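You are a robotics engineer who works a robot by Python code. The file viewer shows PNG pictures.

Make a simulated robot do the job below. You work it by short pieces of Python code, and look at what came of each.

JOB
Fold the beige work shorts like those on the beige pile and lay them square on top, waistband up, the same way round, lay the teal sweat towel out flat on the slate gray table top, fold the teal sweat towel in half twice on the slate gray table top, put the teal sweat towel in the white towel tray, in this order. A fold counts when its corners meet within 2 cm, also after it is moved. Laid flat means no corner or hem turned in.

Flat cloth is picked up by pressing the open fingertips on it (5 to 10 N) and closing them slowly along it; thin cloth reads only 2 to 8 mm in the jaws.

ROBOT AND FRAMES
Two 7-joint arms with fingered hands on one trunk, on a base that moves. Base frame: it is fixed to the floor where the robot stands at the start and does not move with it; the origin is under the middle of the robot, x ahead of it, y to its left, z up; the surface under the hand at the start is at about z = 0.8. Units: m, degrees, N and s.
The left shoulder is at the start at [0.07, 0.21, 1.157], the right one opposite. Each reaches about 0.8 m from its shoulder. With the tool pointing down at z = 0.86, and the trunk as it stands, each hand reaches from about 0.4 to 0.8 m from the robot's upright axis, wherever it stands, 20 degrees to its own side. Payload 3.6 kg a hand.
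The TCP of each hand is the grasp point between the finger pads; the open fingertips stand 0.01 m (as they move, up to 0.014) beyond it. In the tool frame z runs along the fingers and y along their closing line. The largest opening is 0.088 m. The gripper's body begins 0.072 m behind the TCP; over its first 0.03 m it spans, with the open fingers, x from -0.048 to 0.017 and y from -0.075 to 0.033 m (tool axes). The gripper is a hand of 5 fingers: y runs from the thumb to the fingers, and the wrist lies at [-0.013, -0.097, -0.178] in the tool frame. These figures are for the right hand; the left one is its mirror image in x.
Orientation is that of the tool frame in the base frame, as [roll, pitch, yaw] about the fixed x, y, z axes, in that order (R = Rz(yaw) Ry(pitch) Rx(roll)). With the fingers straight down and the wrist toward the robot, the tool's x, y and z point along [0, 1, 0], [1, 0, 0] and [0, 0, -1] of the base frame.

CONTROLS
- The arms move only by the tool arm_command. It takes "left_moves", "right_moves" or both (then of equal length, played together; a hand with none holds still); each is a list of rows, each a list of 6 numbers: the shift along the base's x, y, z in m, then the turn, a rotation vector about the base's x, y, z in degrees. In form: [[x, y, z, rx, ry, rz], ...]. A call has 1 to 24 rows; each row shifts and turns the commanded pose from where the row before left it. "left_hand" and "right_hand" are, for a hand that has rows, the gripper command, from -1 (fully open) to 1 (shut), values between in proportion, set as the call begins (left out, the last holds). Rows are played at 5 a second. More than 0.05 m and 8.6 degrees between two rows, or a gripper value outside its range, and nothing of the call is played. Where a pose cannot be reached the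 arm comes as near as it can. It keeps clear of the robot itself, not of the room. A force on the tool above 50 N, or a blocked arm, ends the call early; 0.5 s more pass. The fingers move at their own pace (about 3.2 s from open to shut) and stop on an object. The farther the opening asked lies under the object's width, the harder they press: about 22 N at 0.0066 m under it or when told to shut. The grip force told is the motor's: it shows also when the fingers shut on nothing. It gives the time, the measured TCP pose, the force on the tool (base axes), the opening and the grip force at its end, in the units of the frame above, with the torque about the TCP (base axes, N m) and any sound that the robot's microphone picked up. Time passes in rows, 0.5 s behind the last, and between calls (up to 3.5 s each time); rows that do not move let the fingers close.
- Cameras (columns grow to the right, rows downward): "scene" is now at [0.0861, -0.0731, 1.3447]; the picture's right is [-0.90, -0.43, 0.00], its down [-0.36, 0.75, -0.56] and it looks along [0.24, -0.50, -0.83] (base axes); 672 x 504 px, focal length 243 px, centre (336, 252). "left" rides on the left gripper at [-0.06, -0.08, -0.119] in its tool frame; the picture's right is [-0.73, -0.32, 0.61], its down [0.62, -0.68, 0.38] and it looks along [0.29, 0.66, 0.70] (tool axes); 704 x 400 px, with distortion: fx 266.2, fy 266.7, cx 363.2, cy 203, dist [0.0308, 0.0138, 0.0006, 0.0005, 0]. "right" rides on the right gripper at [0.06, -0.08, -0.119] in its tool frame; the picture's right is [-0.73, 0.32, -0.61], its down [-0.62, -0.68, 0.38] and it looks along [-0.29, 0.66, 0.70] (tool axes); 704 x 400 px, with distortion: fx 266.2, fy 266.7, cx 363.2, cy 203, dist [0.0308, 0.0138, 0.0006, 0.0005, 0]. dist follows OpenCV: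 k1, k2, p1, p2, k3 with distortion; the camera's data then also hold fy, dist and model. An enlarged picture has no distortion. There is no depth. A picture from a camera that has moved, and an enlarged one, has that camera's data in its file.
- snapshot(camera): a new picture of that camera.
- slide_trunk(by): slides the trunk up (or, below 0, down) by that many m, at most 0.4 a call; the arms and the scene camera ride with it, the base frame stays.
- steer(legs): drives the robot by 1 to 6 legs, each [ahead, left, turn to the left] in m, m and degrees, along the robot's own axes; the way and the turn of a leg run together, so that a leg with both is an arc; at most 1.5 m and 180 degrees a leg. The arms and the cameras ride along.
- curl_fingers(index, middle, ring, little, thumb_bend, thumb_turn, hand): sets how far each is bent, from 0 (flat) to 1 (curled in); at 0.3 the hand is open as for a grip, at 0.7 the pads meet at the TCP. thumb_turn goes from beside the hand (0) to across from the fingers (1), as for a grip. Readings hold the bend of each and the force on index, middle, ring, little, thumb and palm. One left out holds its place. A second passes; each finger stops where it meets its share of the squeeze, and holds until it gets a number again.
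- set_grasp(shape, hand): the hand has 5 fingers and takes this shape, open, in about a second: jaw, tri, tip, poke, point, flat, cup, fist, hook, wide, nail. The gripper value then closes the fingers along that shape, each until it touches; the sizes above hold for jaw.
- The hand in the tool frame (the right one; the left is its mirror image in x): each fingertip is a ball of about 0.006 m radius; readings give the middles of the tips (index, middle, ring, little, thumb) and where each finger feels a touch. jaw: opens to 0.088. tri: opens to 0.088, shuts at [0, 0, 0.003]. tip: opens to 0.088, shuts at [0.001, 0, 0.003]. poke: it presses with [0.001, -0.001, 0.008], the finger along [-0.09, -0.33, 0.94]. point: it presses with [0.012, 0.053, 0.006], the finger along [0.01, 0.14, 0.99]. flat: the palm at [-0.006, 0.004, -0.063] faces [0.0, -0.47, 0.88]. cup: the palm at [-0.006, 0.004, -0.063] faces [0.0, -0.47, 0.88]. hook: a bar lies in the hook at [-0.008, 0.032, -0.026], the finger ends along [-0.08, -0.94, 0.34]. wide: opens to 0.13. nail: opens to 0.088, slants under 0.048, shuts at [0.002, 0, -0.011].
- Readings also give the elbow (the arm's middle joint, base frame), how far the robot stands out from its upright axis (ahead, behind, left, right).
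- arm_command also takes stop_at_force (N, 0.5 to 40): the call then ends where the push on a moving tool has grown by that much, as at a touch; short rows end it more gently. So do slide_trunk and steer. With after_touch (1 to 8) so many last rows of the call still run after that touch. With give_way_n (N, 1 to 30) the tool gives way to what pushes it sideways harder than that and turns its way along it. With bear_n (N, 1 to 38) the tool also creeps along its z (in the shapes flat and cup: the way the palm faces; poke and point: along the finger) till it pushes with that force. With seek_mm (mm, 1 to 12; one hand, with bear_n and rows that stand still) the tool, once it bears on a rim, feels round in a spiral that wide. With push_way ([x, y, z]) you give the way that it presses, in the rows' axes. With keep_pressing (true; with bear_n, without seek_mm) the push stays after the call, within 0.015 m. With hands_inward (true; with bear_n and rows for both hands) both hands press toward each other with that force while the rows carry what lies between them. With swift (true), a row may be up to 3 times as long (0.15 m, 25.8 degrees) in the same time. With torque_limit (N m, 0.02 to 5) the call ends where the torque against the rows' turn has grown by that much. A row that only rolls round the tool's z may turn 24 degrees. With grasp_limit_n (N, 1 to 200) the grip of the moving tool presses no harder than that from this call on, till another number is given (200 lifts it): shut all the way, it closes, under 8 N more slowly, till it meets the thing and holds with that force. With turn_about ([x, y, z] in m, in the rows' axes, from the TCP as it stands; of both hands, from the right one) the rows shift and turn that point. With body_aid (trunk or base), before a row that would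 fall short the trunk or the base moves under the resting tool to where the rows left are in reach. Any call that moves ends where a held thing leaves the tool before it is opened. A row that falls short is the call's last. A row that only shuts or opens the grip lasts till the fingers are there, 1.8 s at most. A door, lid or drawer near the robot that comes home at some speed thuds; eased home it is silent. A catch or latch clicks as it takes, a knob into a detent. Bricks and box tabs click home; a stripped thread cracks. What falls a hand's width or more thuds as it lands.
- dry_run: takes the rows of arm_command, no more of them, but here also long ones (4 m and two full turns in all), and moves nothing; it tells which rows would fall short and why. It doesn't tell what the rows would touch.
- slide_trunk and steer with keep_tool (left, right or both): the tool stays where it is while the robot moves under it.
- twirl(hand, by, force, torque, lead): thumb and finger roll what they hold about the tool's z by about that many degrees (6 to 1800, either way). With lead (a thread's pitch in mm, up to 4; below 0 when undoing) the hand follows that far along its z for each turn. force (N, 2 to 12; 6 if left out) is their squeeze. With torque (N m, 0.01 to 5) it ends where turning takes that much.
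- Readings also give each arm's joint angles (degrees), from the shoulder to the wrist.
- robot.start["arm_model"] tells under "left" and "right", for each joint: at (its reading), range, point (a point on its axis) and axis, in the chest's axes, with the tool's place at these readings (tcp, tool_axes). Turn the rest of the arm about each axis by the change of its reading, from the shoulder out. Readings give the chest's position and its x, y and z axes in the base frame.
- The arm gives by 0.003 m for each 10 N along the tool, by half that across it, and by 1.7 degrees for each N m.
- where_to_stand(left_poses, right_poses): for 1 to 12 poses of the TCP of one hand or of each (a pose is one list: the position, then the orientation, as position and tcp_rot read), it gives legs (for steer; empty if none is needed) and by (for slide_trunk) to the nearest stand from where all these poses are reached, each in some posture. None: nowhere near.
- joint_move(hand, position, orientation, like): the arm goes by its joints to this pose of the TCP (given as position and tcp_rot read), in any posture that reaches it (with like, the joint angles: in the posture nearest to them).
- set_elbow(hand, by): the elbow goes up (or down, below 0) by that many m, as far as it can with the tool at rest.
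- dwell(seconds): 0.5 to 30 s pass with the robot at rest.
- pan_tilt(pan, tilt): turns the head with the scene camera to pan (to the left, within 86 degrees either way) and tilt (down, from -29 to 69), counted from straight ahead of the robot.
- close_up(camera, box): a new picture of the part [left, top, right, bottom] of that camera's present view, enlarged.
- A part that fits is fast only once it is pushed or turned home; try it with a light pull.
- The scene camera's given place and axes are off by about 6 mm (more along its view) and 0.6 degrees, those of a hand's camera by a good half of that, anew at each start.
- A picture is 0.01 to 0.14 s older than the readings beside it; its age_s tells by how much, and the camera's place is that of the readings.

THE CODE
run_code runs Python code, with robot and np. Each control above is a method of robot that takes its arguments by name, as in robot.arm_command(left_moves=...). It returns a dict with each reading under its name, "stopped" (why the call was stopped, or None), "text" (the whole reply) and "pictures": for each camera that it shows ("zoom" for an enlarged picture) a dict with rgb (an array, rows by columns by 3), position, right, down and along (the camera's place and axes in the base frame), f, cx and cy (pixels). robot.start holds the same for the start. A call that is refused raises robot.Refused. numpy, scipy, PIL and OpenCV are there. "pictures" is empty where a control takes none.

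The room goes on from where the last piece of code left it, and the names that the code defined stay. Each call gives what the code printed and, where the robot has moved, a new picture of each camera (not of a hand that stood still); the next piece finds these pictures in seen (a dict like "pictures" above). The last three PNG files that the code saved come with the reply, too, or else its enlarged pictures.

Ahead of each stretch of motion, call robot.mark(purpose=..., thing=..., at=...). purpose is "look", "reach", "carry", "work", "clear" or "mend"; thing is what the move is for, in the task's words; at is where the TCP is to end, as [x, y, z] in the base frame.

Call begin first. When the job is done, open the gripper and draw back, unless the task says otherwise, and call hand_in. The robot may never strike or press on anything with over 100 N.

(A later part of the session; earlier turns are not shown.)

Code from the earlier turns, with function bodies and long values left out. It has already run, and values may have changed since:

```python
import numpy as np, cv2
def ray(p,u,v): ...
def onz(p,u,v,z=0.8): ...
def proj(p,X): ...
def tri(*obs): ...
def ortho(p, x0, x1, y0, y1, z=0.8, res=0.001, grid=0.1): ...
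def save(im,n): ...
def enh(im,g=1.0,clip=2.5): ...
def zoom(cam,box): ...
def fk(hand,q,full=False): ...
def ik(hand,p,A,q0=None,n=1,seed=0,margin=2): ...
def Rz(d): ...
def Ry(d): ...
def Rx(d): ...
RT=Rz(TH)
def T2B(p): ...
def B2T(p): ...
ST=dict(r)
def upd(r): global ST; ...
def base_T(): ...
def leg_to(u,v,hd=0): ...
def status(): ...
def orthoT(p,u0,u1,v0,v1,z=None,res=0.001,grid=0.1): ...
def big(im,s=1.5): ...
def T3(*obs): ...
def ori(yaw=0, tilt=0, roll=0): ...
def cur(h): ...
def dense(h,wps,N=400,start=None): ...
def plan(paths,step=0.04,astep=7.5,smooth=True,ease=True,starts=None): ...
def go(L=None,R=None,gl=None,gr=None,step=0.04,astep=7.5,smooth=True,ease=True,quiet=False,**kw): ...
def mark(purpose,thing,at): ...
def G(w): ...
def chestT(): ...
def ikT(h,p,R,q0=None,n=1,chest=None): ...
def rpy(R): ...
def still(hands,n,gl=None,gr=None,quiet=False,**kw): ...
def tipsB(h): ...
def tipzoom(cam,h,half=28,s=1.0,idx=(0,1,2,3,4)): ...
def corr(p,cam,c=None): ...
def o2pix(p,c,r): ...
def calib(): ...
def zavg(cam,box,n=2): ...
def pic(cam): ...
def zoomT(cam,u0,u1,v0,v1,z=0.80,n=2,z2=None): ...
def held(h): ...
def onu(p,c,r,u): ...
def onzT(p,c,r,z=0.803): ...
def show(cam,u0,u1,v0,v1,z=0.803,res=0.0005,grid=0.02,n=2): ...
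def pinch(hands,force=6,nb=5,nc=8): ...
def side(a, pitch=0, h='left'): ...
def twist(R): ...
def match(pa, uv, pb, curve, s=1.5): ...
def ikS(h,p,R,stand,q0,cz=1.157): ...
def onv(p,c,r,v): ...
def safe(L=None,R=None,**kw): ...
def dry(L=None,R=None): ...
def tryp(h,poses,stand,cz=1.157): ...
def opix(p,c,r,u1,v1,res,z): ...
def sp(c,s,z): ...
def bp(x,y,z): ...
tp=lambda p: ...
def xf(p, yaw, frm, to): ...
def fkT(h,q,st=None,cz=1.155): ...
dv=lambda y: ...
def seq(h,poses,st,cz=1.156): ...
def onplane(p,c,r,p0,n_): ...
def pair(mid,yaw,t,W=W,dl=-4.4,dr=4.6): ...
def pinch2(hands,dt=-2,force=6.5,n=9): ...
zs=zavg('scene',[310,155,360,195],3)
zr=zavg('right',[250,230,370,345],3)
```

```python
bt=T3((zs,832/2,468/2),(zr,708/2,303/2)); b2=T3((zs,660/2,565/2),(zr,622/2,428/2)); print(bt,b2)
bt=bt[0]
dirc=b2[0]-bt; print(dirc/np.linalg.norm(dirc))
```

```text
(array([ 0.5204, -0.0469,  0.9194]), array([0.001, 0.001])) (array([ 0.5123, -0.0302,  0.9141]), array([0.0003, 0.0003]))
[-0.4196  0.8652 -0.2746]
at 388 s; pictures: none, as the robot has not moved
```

```python
gD=bt+0.022*dirc/np.linalg.norm(dirc)+[0.001,0,0.006]
mark('reach','teal sweat towel',list(gD))
safe(None,[([0.523,-0.065,0.922],ori(12,0,82)),(list(gD),ori(16,0,80))],step=0.02,gr=G(0.04),quiet=True)
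mark('work','teal sweat towel',list(gD))
still('r',8,gr=1); print(held('right'))
zs=zavg('scene',[300,145,380,205],1); save(big(enh(zs['rgb']),2),'a.png')
zr=zavg('right',[270,170,450,345],2); save(big(enh(zr['rgb']),2),'b.png')
```

```text
every row is in reach
["right joints allow a turn about the tool's z of: [110.0, -60.0]"]
["right joints allow a turn about the tool's z of: [110.0, -60.0]"]
t 393.4 base T [-0.039 -0.022  0.044] chest z 1.1544 stopped None
  left T [0.5596 0.0311 1.3699] rot [139.9, 0.2, 55.2] F [-0.5, -1.0, -0.6] w 0.0 g 22.3 ff [0.0, 0.1, 0.0, 0.1, 0.0, 0.0] q [132.5, 33.2, -94.1, 90.3, 69.2, -53.1, 55.4]
  right T [ 0.5123 -0.028   0.9191] rot [-177.7, -80.1, 86.9] F [-1.1, 1.6, 1.0] w 0.0 g 21.6 ff [0.0, 0.1, 0.0, 0.1, 0.0, 0.0] q [43.6, 34.6, -57.8, 83.2, 132.4, -30.2, 2.2]
gap 0.0082/0.0069 grip 21.6
at 393 s; pictures: scene, right, a.png, b.png
```

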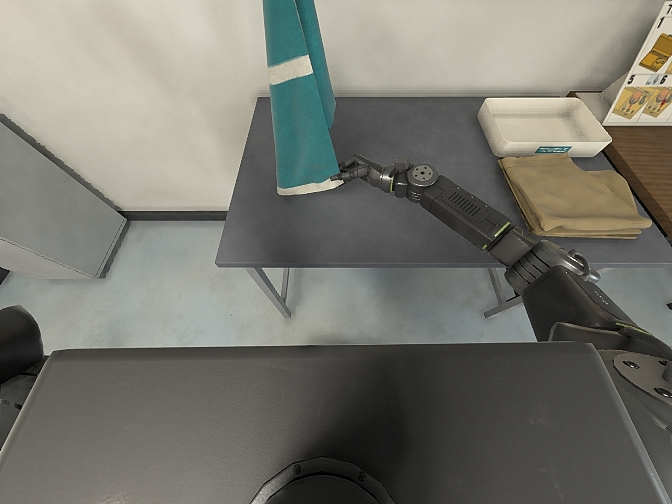

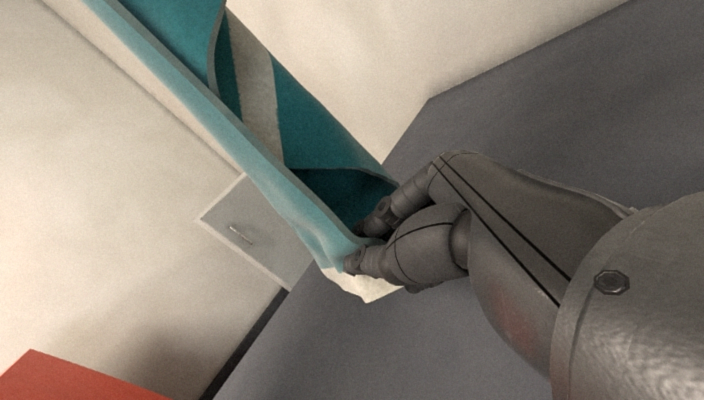

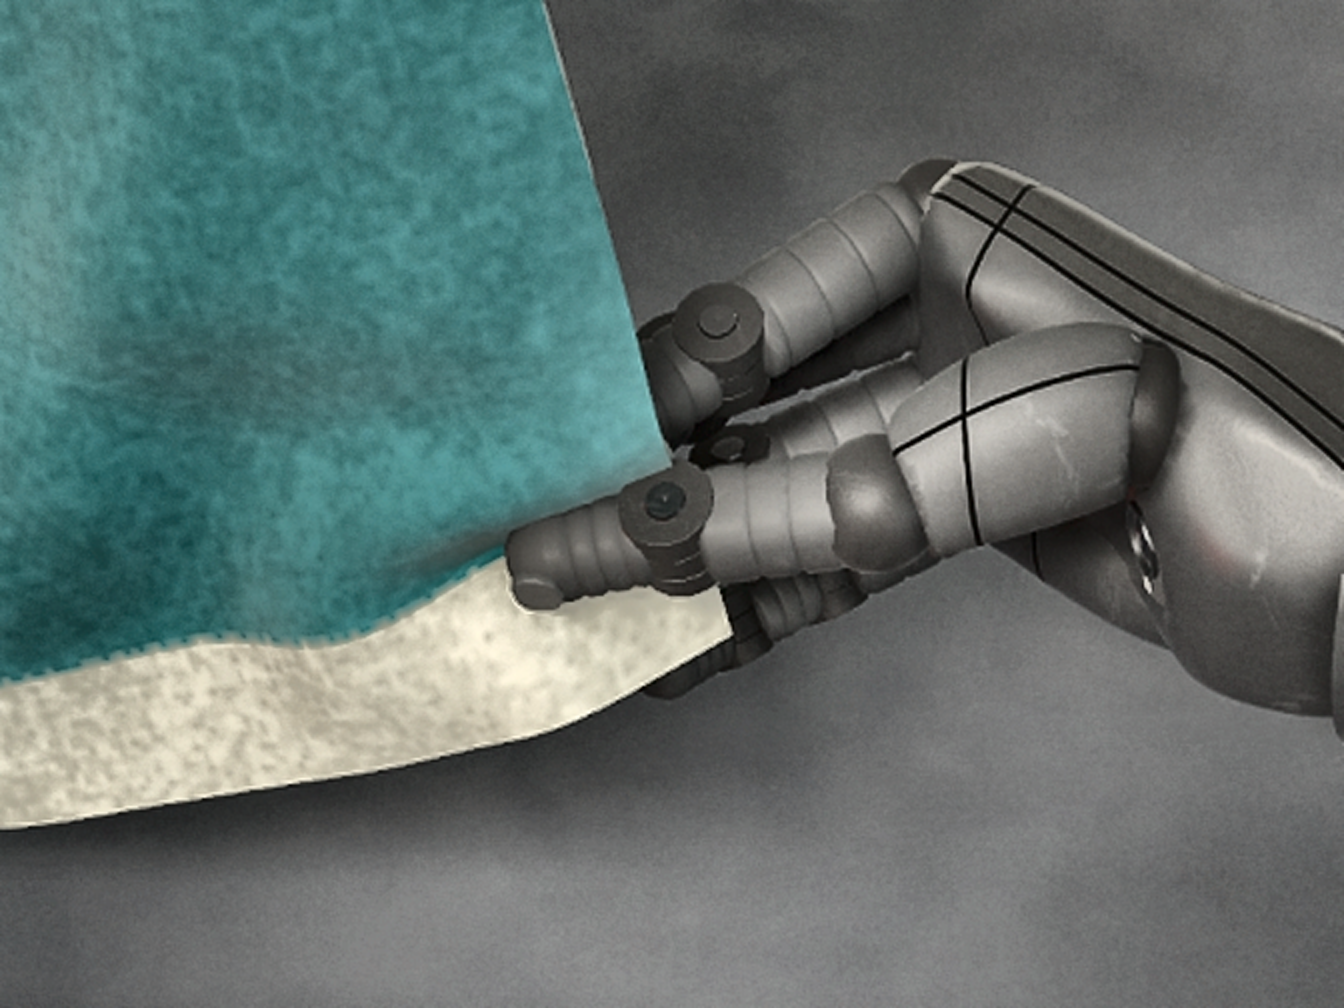

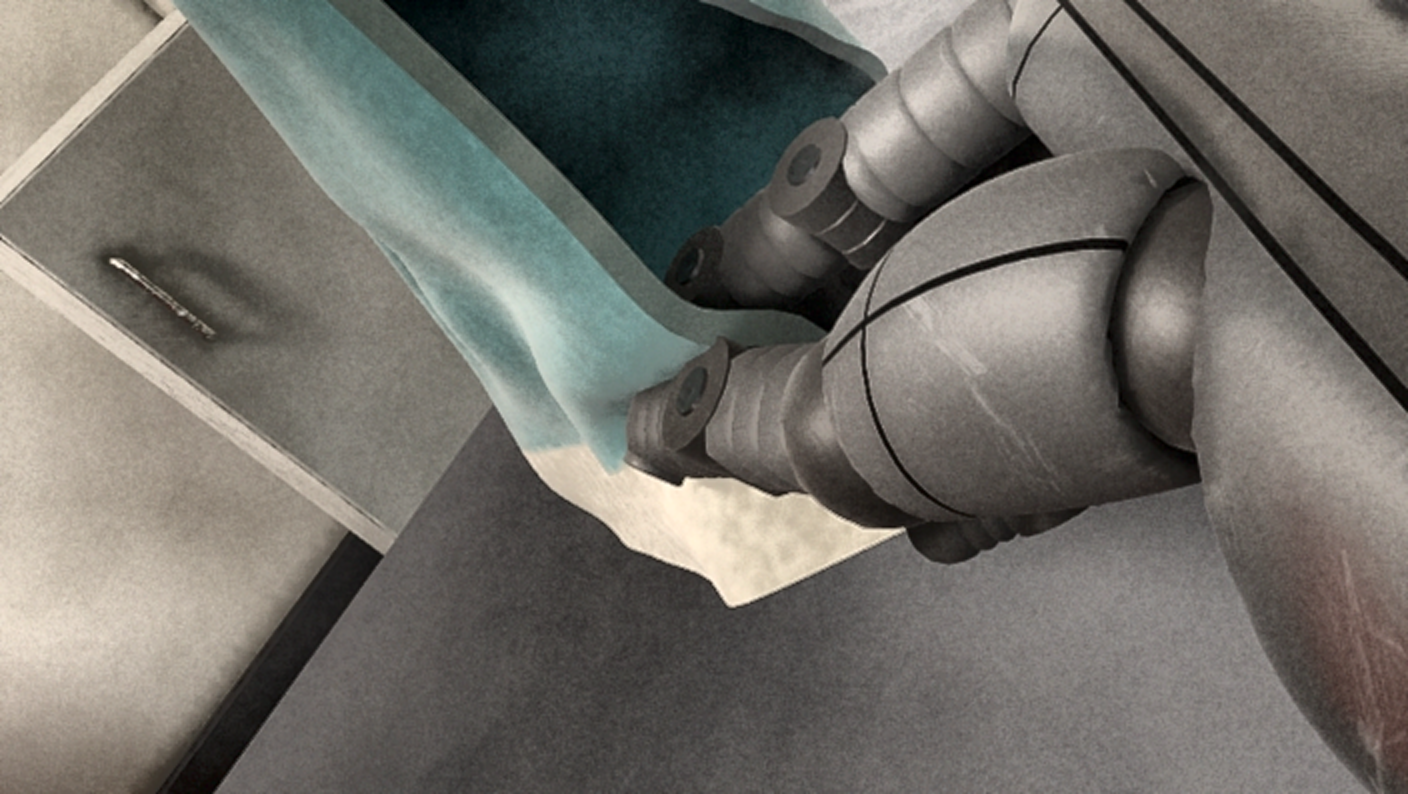

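```python
pl0=cur('left')[0]; pr0=cur('right')[0]; m0=(pl0+pr0)/2; m1=np.array([0.62,-0.06,1.17])
d0=(pl0-pr0); a0=np.degrees(np.arctan2(d0[2],d0[1])); Lw=[];Rw=[]
for s in(0.25,0.5,0.75,1):
    an=np.radians(a0*(1-s)); Ln=0.44 if s<1 else 0.445
    d=np.array([d0[0]*(1-s),Ln*np.cos(an),Ln*np.sin(an)]); m=m0+(m1-m0)*s+[0,0,0.02*np.sin(np.pi*s)]
    Lw.append((list(m+d/2),ori(-18+14*s,40-15*s,-20*s))); Rw.append((list(m-d/2),ori(16-14*s,25*s,80-72*s)))
mark('work','teal sweat towel',Lw[-1][0])
safe(Lw,Rw,step=0.03); print(held('left'),held('right'))
zs=zavg('scene',[150,0,520,240],1); save(big(enh(zs['rgb']),2),'a.png')
```

```text
every row is in reach
["left joints allow a turn about the tool's z of: [80.0, -110.0]", "right joints allow a turn about the tool's z of: [100.0, -80.0]"]
t 396.8 base T [-0.039 -0.022  0.044] chest z 1.1552 stopped None
  left T [0.6196 0.1622 1.17  ] rot [153.9, 17.7, 60.5] F [-0.5, -2.4, 0.7] w 0.0 g 22.4 ff [0.0, 0.0, 0.1, 0.0, 0.0, 0.1] q [112.6, 51.7, -99.5, 92.2, 75.9, -37.9, 51.0]
  right T [ 0.6208 -0.2823  1.1711] rot [154.7, -6.9, 78.8] F [0.9, 2.2, -0.2] w 0.0 g 22.3 ff [0.0, 0.0, 0.0, 0.0, 0.0, 0.1] q [97.3, 55.5, -75.7, 92.2, 63.4, -55.1, 41.5]
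gap 0.0011/0.0071 grip 22.4 gap 0.0084/0.0067 grip 22.3
at 398 s; pictures: scene, right, left, a.png
```

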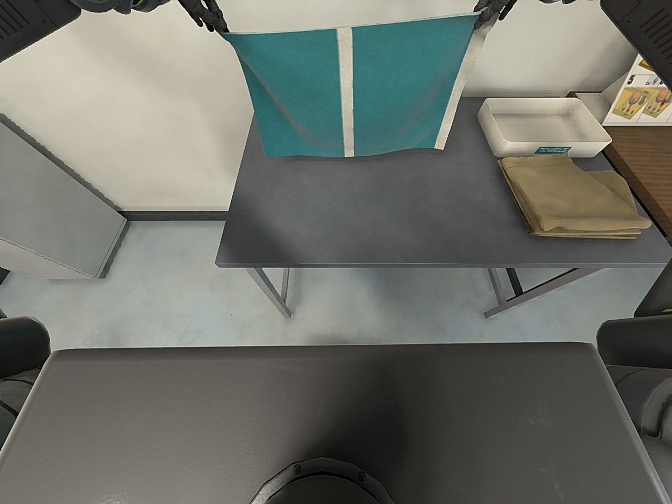

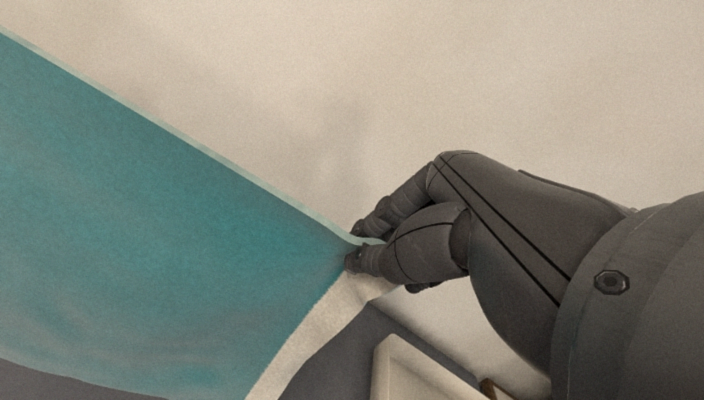

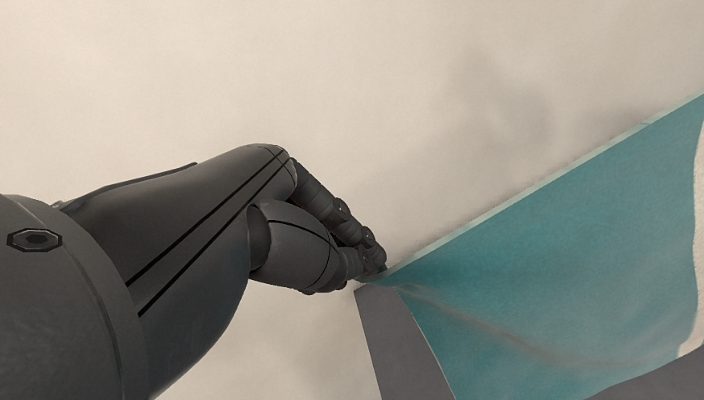

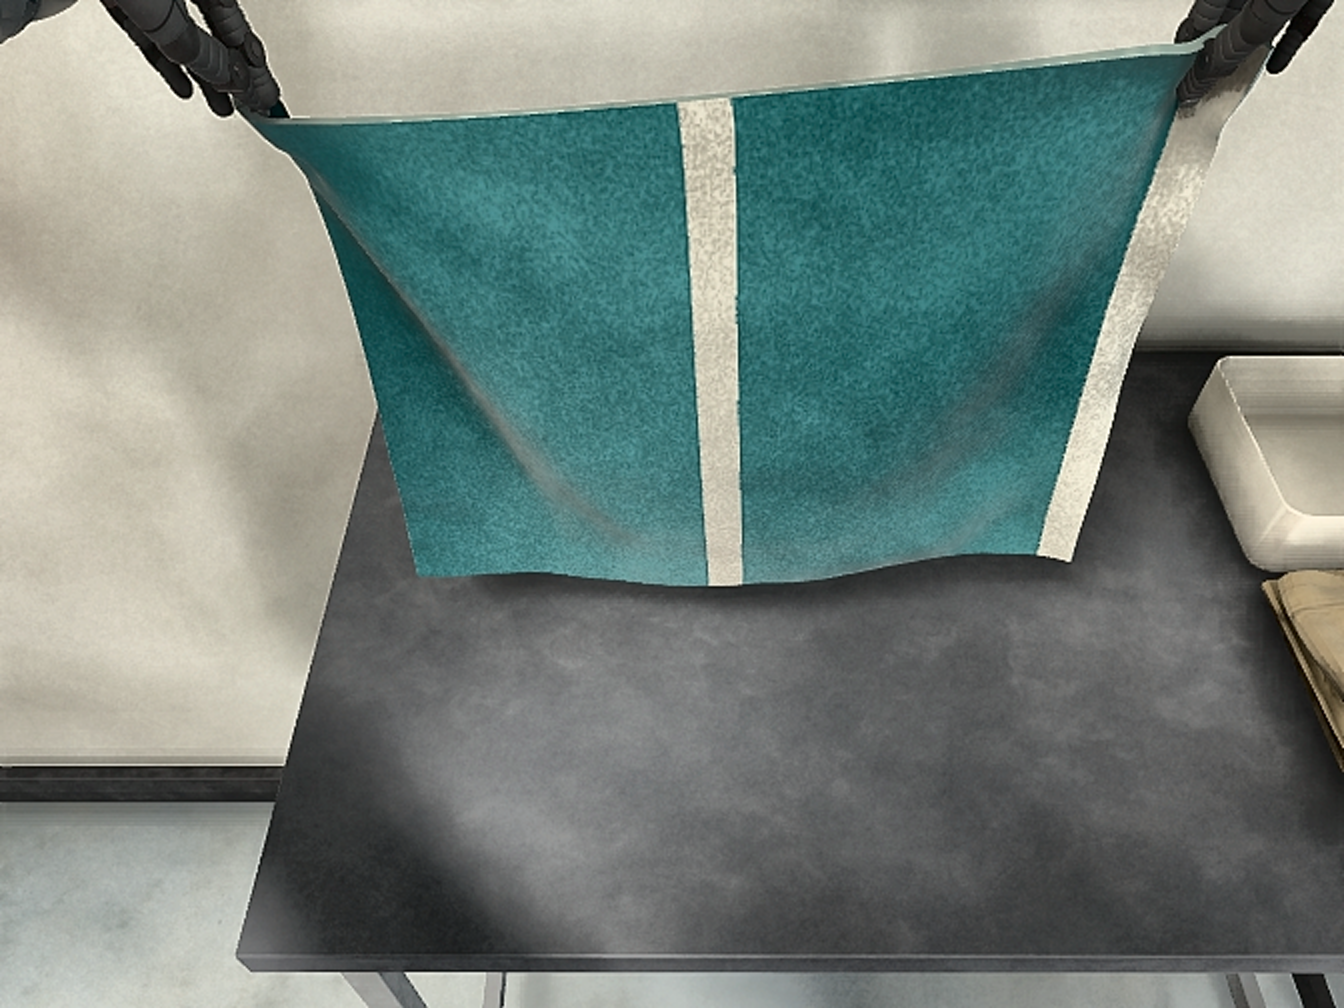

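```python
zs=zavg('scene',[150,0,520,240],2); save(big(enh(zs['rgb']),2),'a.png')
for nm,c,r in[('top left',280,120),('top mid',705,99),('top right',1190,48),('bot left',416,576),('bot mid',725,585),('bot right',1072,561)]:
    print(nm,np.round(onplane(zs,c/2,r/2,np.array([0.62,0,0]),np.array([1.,0,0])),3))
pl=pic('left'); pr=pic('right')
print('bot mid',T3((zs,725/2,585/2),(pl,680,357)))
bc=tuple(base_T())
print('L',seq('left',[([0.73,0.165,1.16],ori(-4,30,-20)),([0.56,0.165,0.99],ori(-4,30,-20)),([0.39,0.165,0.825],ori(-4,30,-20))],bc))
print('R',seq('right',[([0.73,-0.28,1.14],ori(2,30,8)),([0.56,-0.28,0.97],ori(2,30,8)),([0.40,-0.28,0.825],ori(2,30,8))],bc))
zl=zavg('left',[300,210,440,330],3); save(big(enh(zl['rgb']),2),'b.png')
```

```text
top left [0.62  0.158 1.155]
top mid [ 0.62  -0.049  1.162]
top right [ 0.62  -0.274  1.179]
bot left [0.62  0.163 0.879]
bot mid [ 0.62  -0.073  0.869]
bot right [ 0.62  -0.335  0.889]
bot mid (array([ 0.6433, -0.0745,  0.8468]), array([0.001, 0.001]))
L 0.0/33/57/-28 0.0/62/112/-30 0.0/71/127/-43
R 0.0/38/60/-38 0.0/68/112/-37 0.0/77/127/-46
at 401 s; pictures: a.png, b.png
```

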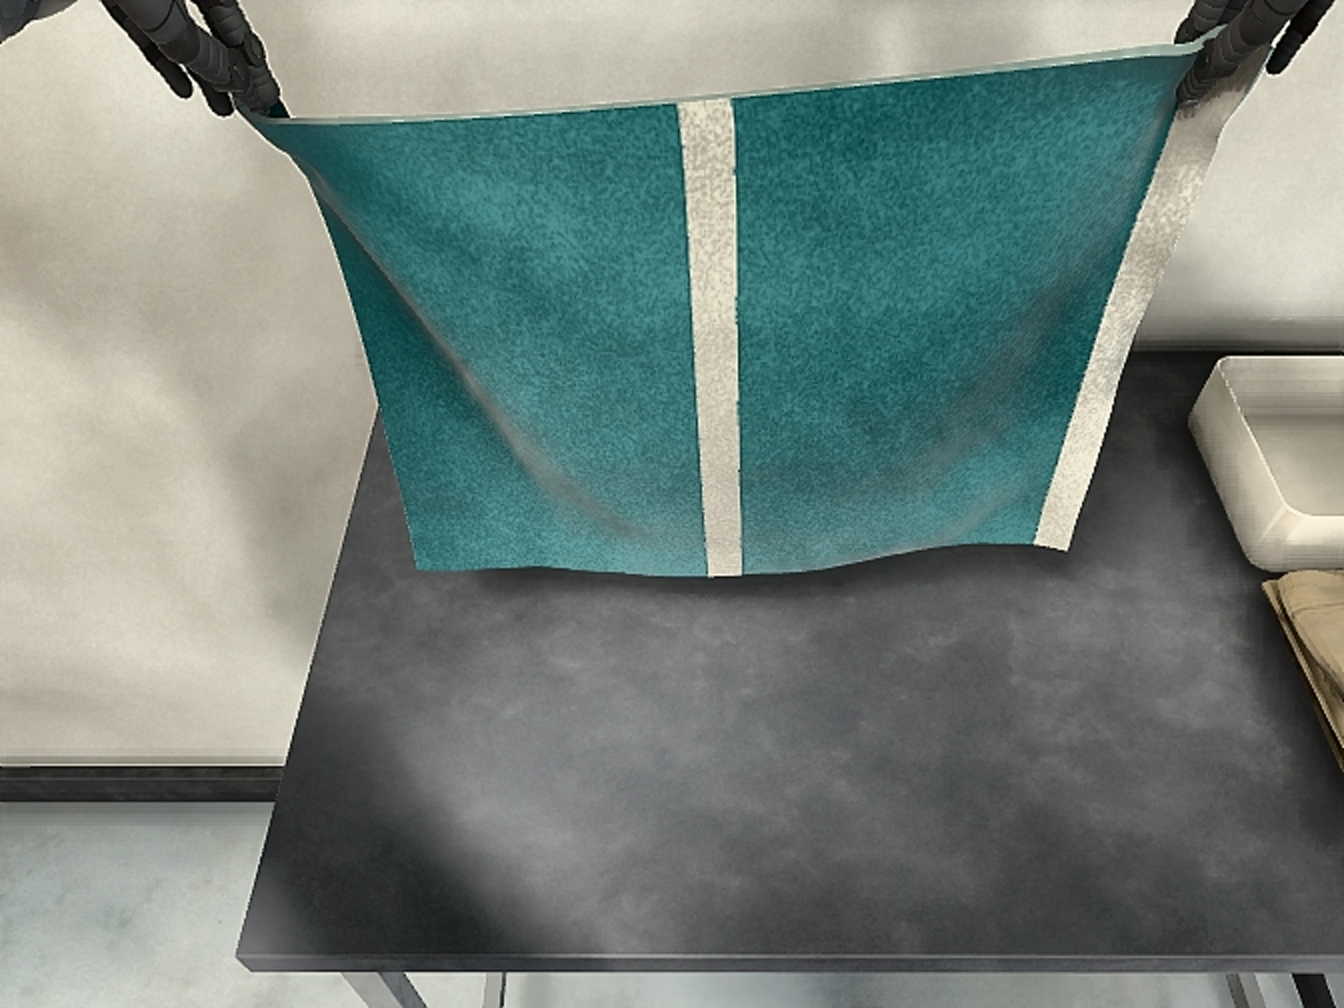

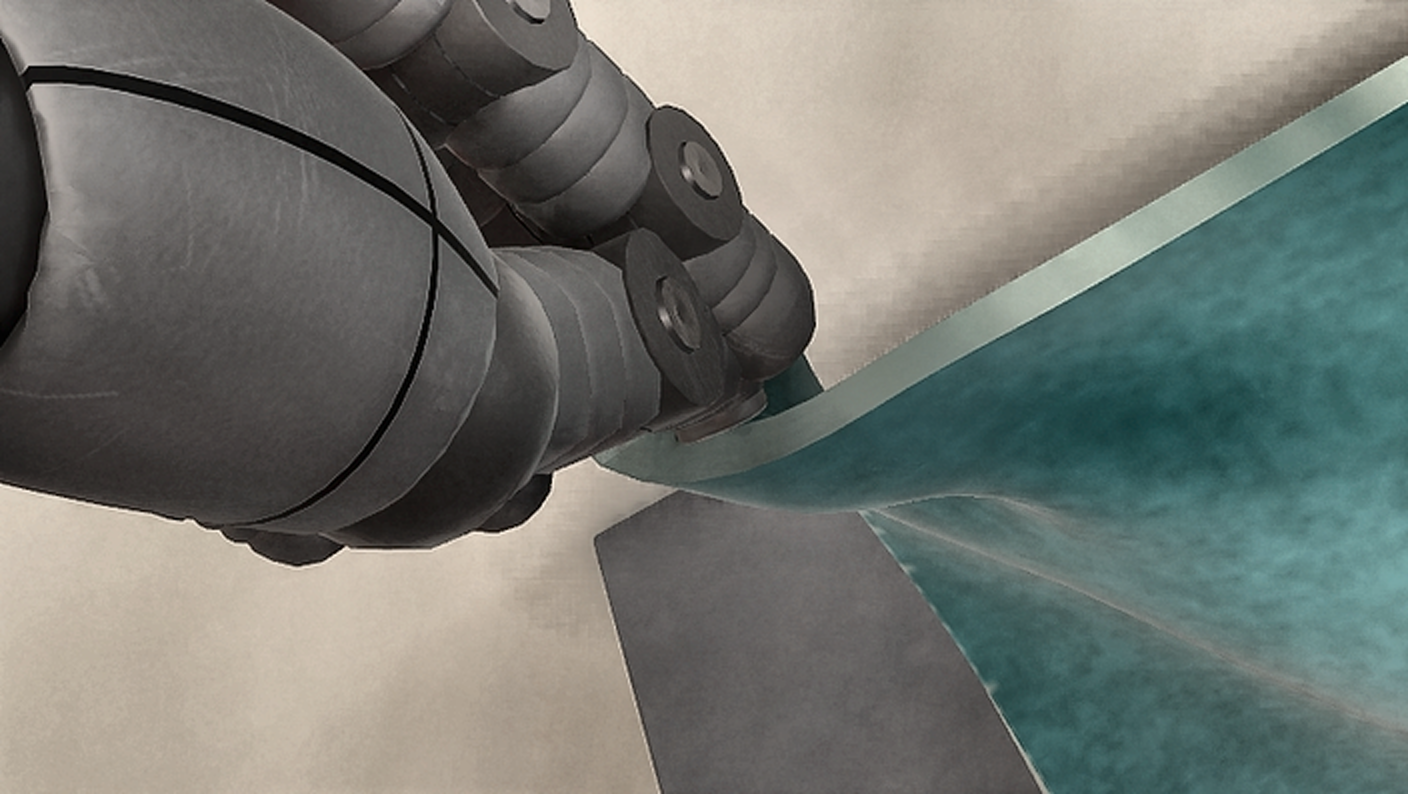

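```python
prof=[(0.68,1.155,0,0.015),(0.722,1.112,0,0.022),(0.715,1.085,0.002,0.022),(0.68,1.055,0.004,0.02),(0.62,1.01,0.007,0.017),(0.54,0.945,0.01,0.013),(0.47,0.88,0.014,0.009),(0.425,0.842,0.018,0.005),(0.40,0.826,0.02,0.002)]
Lw=[([u_-du,0.166,z_+dz],ori(-4+1.5*i,27+i,-20+i)) for i,(u_,z_,du,dz) in enumerate(prof)]
Rw=[([u_,-0.274,z_],ori(2,27+i,8)) for i,(u_,z_,du,dz) in enumerate(prof)]
mark('work','teal sweat towel',Lw[-1][0])
safe(Lw,Rw,step=0.022); print(held('left'),held('right'))
z=zoomT('scene',0.33,0.78,-0.36,0.26,0.80,3)
save(orthoT(z,0.33,0.78,-0.36,0.26,0.803,0.0005,0.05),'a.png')
```

```text
every row is in reach
["left joints allow a turn about the tool's z of: [260.0, -10.0]", "right joints allow a turn about the tool's z of: [40.0, -50.0]"]
t 408.4 base T [-0.039 -0.022  0.044] chest z 1.1545 stopped None
  left T [0.3794 0.1661 0.8285] rot [144.3, 10.1, 74.1] F [-0.1, -1.2, 0.5] w 0.0 g 21.8 ff [0.0, 0.0, 0.0, 0.0, 0.1, 0.0] q [47.3, 63.9, -104.3, 132.8, -40.4, -74.8, 118.7]
  right T [ 0.3996 -0.2735  0.8258] rot [144.8, -6.6, 80.0] F [1.5, 0.8, 1.1] w 0.0 g 22.0 ff [0.1, 0.0, 0.1, 0.0, 0.0, 0.0] q [26.2, 75.9, -76.5, 127.2, -44.6, -48.7, 118.1]
gap 0.0011/0.0070 grip 21.8 gap 0.0084/0.0067 grip 22.0
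at 408 s; pictures: scene, right, left, a.png
```

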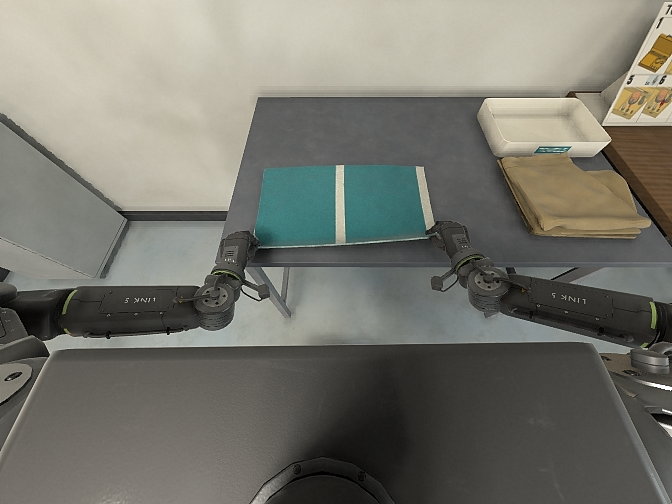

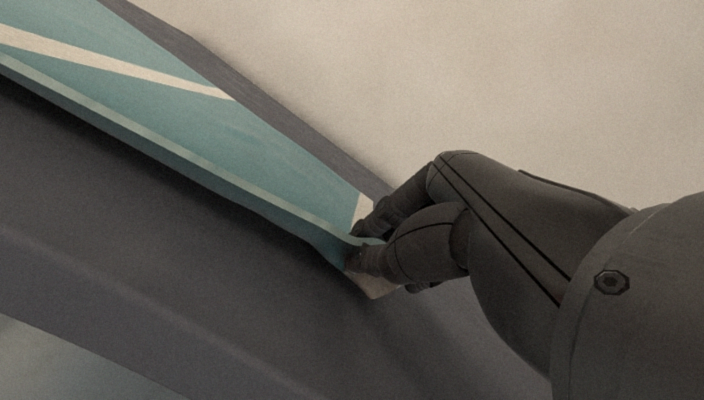

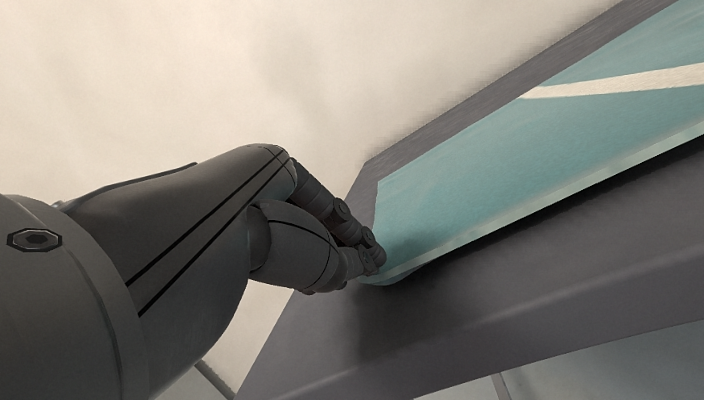

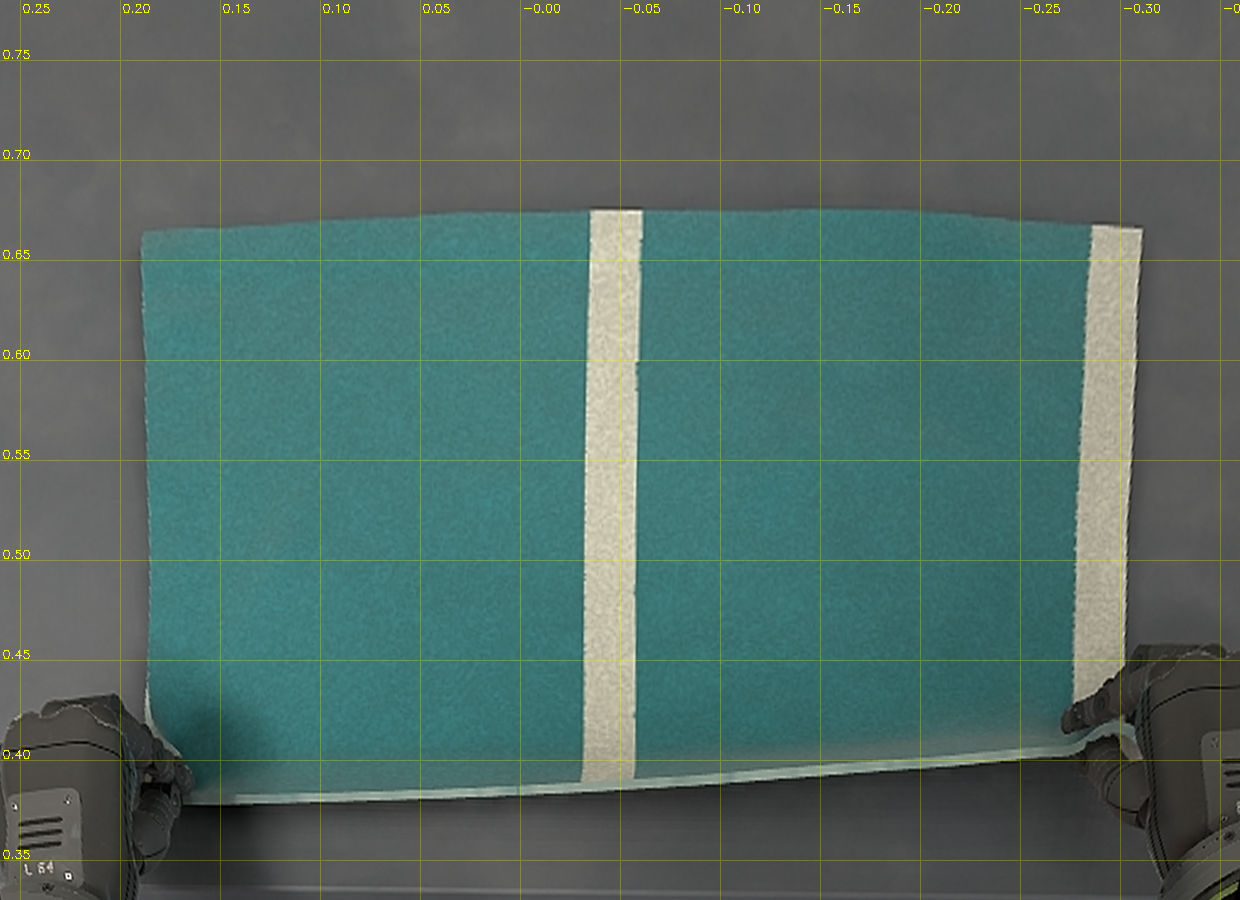

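```python
zl=zavg('left',[300,210,440,330],3); save(big(enh(zl['rgb']),2),'a.png')
z1=zoomT('scene',0.35,0.45,0.12,0.22,0.80,4,0.84); save(big(enh(z1['rgb']),2),'b.png')
zr=zavg('right',[290,180,450,330],3); save(big(enh(zr['rgb']),2),'c.png')
print(np.round(tipsB('left')@RT,4)); print(np.round(tipsB('right')@RT,4))
```

```text
[[0.3781 0.1606 0.8272]
 [0.3849 0.1743 0.825 ]
 [0.3786 0.1884 0.8237]
 [0.3724 0.202  0.8312]
 [0.3777 0.1673 0.8245]]
[[ 0.4049 -0.2657  0.8266]
 [ 0.4054 -0.282   0.8238]
 [ 0.4019 -0.2956  0.8219]
 [ 0.398  -0.3096  0.8297]
 [ 0.3988 -0.273   0.821 ]]
at 408 s; pictures: a.png, b.png, c.png
```

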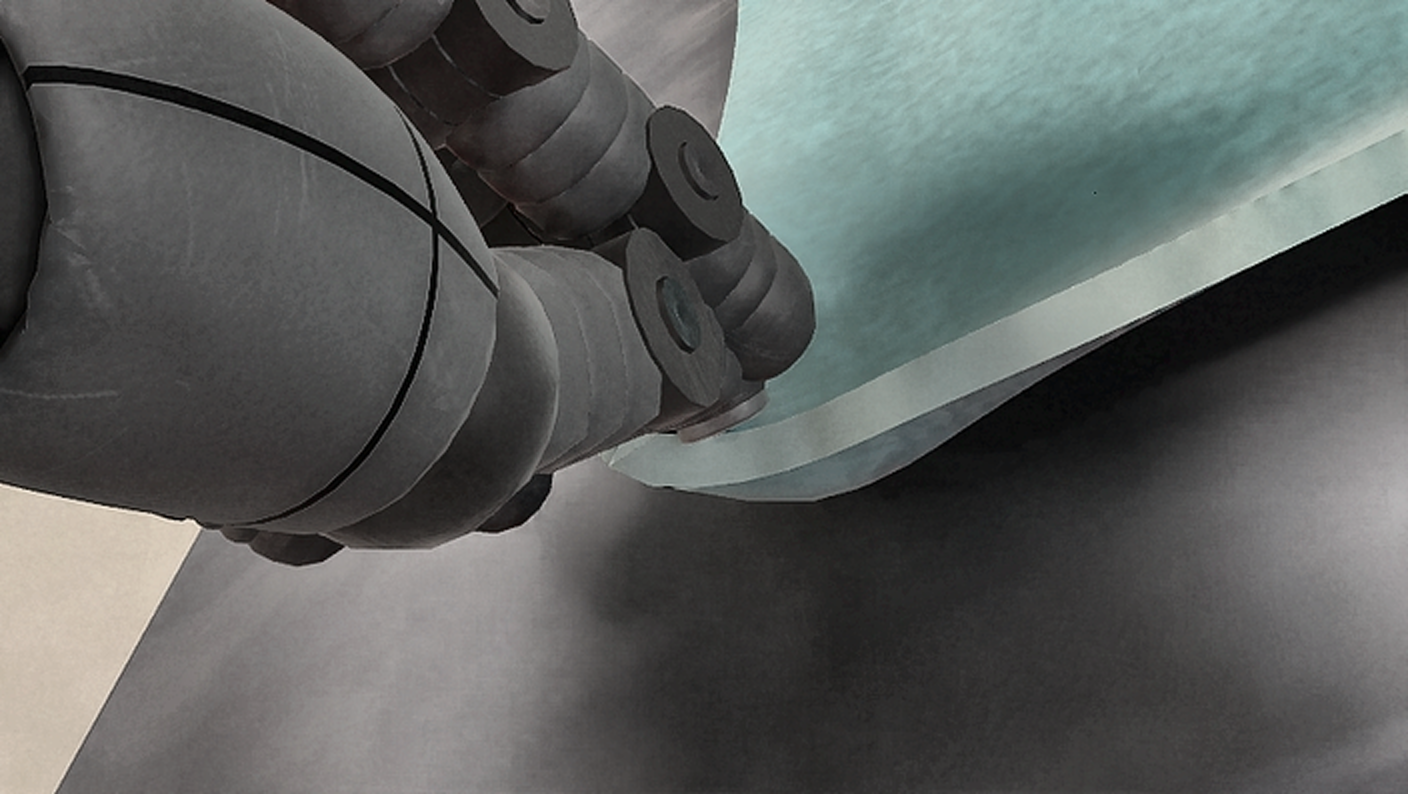

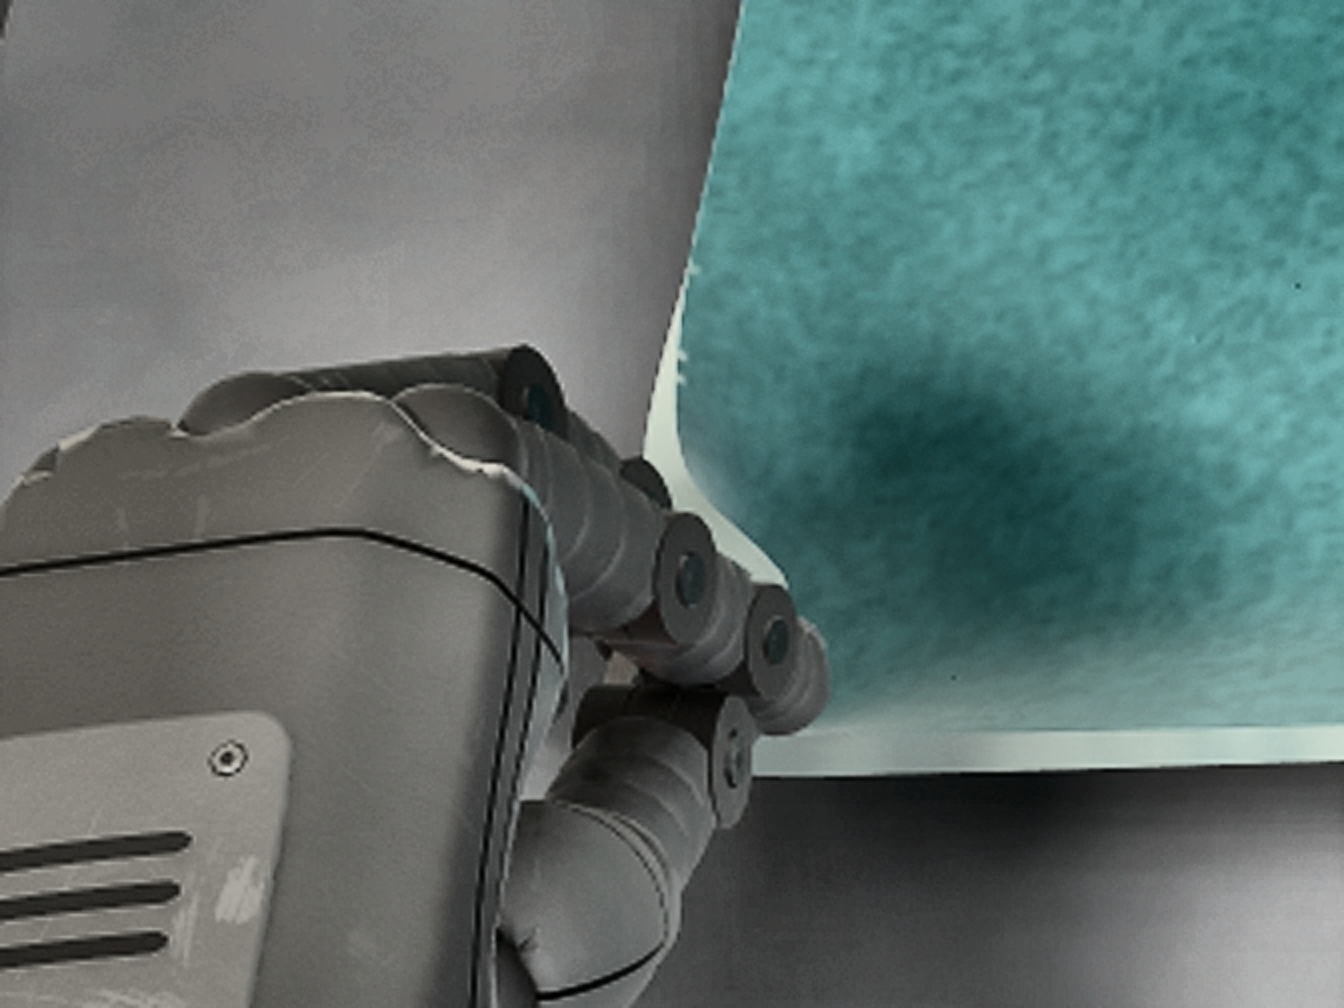

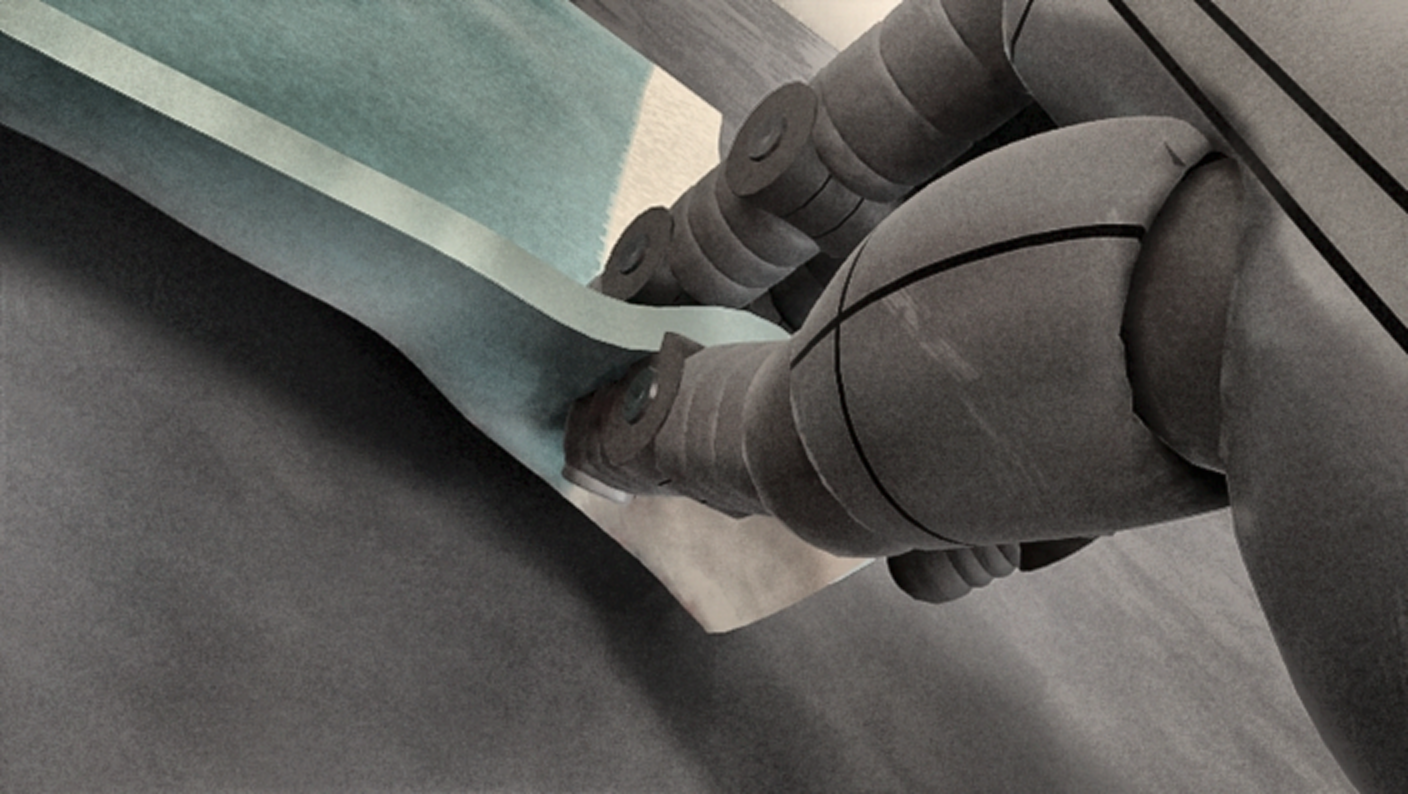

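```python
pl0,Rl0=cur('left'); pr0,Rr0=cur('right')
mark('clear','teal sweat towel',[0.40,0.235,0.90])
safe([list(pl0+[-0.002,0.012,0.001])],[list(pr0+[-0.006,-0.002,0.001])],gl=G(0.024),gr=G(0.024),step=0.003,quiet=True)
Lw=[(list(pl0+[-0.006,0.035,0.006]),ori(2,30,-12)),([0.385,0.225,0.865],ori(-15,20,-8)),([0.41,0.24,0.92],ori(-45,8,0))]
Rw=[(list(pr0+[-0.028,-0.025,0.003]),ori(6,33,8)),([0.385,-0.335,0.865],ori(14,22,5)),([0.45,-0.35,0.95],ori(25,10,0))]
safe(Lw,Rw,step=0.025,gl=G(0.036),gr=G(0.036))
z=zoomT('scene',0.33,0.78,-0.36,0.26,0.80,4)
save(orthoT(z,0.33,0.78,-0.36,0.26,0.803,0.0005,0.05),'a.png')
```

```text
every row is in reach
["left joints allow a turn about the tool's z of: [260.0, -10.0]", "right joints allow a turn about the tool's z of: [40.0, -50.0]"]
every row is in reach
["left joints allow a turn about the tool's z of: [130.0, -70.0]", "right joints allow a turn about the tool's z of: [50.0, -70.0]"]
t 412.7 base T [-0.039 -0.022  0.044] chest z 1.1544 stopped None
  left T [0.4102 0.2394 0.9205] rot [171.7, -0.3, 28.2] F [-0.3, -0.4, -0.2] w 0.0359 g 0.0 ff [0.1, 0.0, 0.0, 0.0, 0.1, 0.0] q [79.3, 83.9, -92.7, 121.5, 89.8, -34.3, -11.5]
  right T [ 0.4491 -0.3507  0.9501] rot [170.4, -0.2, 98.1] F [0.5, 0.6, -0.2] w 0.0355 g 0.2 ff [0.0, 0.1, 0.0, 0.1, 0.1, 0.0] q [21.0, 82.6, -25.0, 117.2, 76.5, -43.3, 7.8]
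at 413 s; pictures: scene, right, left, a.png
```

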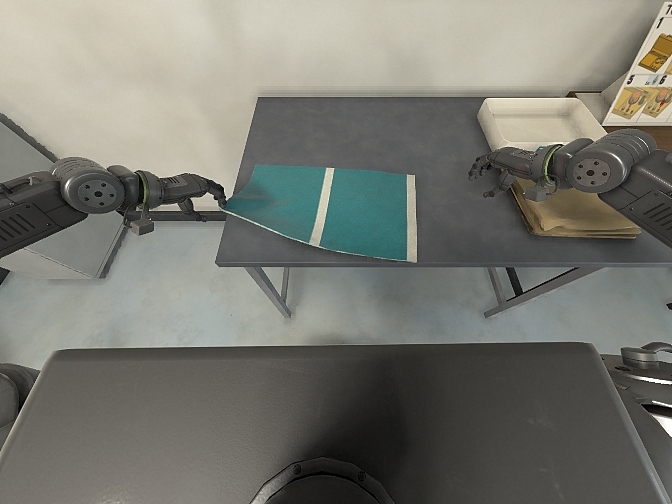

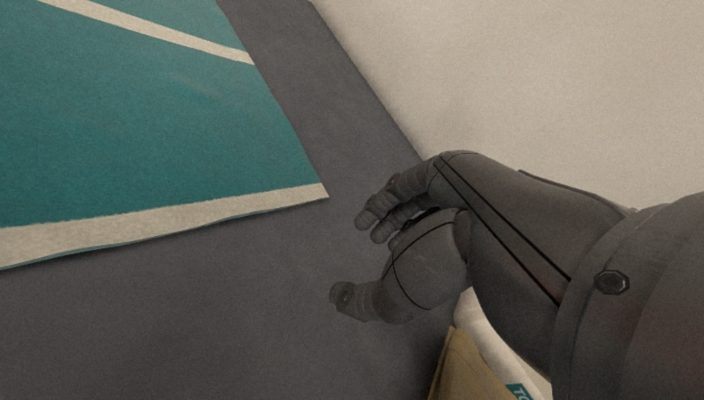

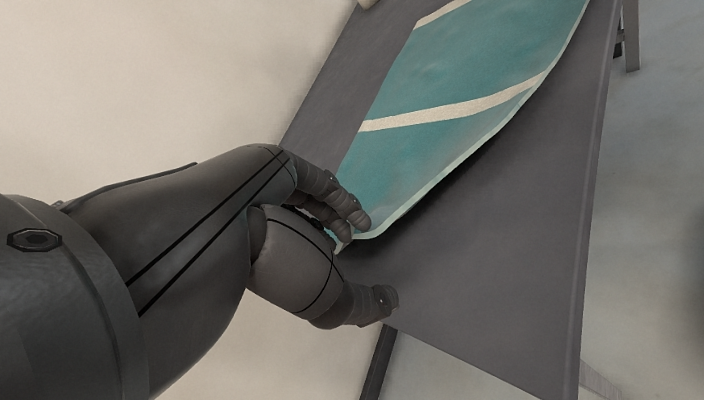

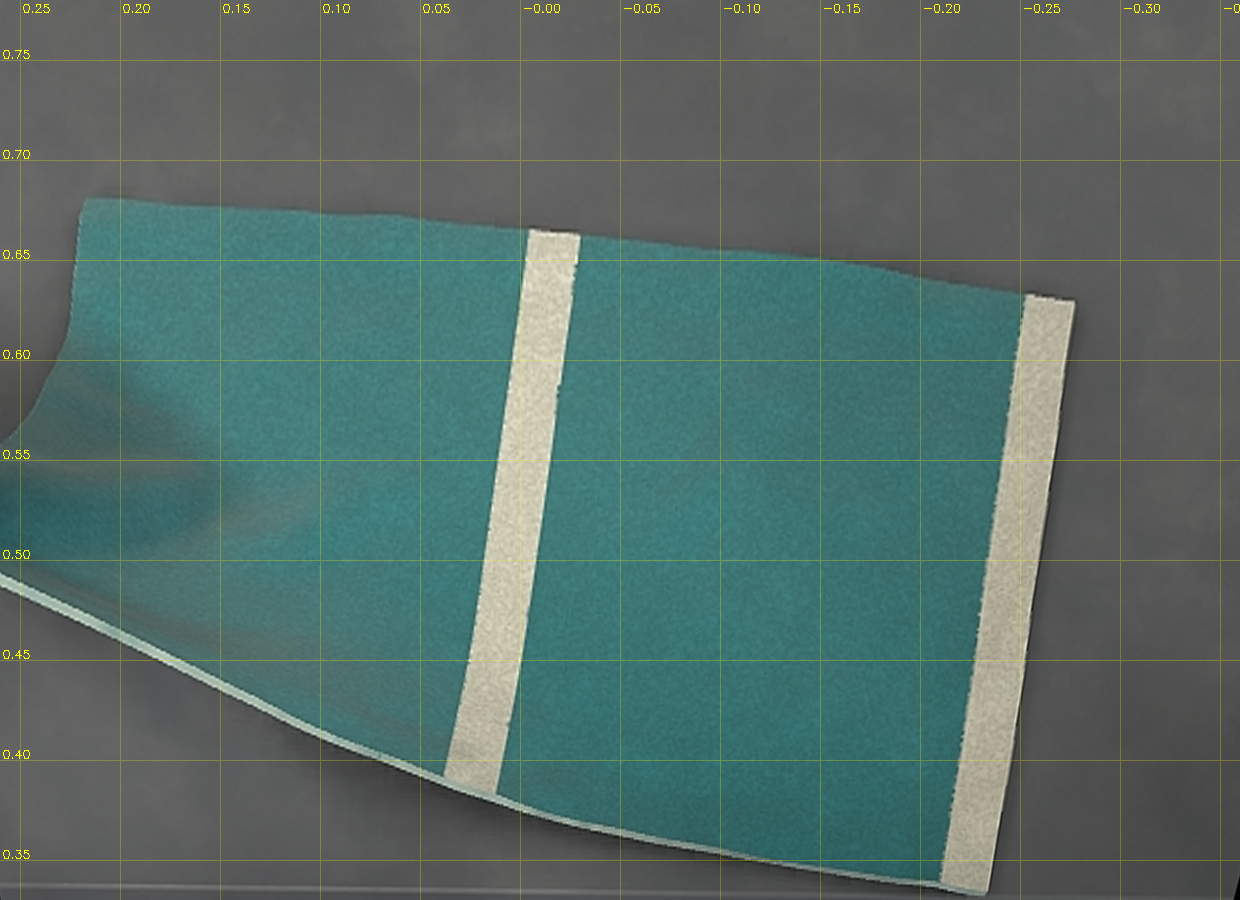

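```python
zl=zavg('left',[270,160,420,290],4); save(big(enh(zl['rgb']),2),'a.png')
z1=zavg('scene',[185,170,255,225],5); save(big(enh(z1['rgb']),2),'b.png')
print(np.round(tipsB('left')@RT,4),ST['left_bend'],ST['left_touch'])
```

```text
[[0.4226 0.2197 0.9204]
 [0.4345 0.2284 0.9211]
 [0.444  0.2385 0.9238]
 [0.452  0.2478 0.9348]
 [0.3929 0.2565 0.9138]] [0.55, 0.53, 0.53, 0.54, 0.54, 1.0] [None, None, None, None, [-0.0024, -0.0279, 0.0086]]
at 413 s; pictures: a.png, b.png
```

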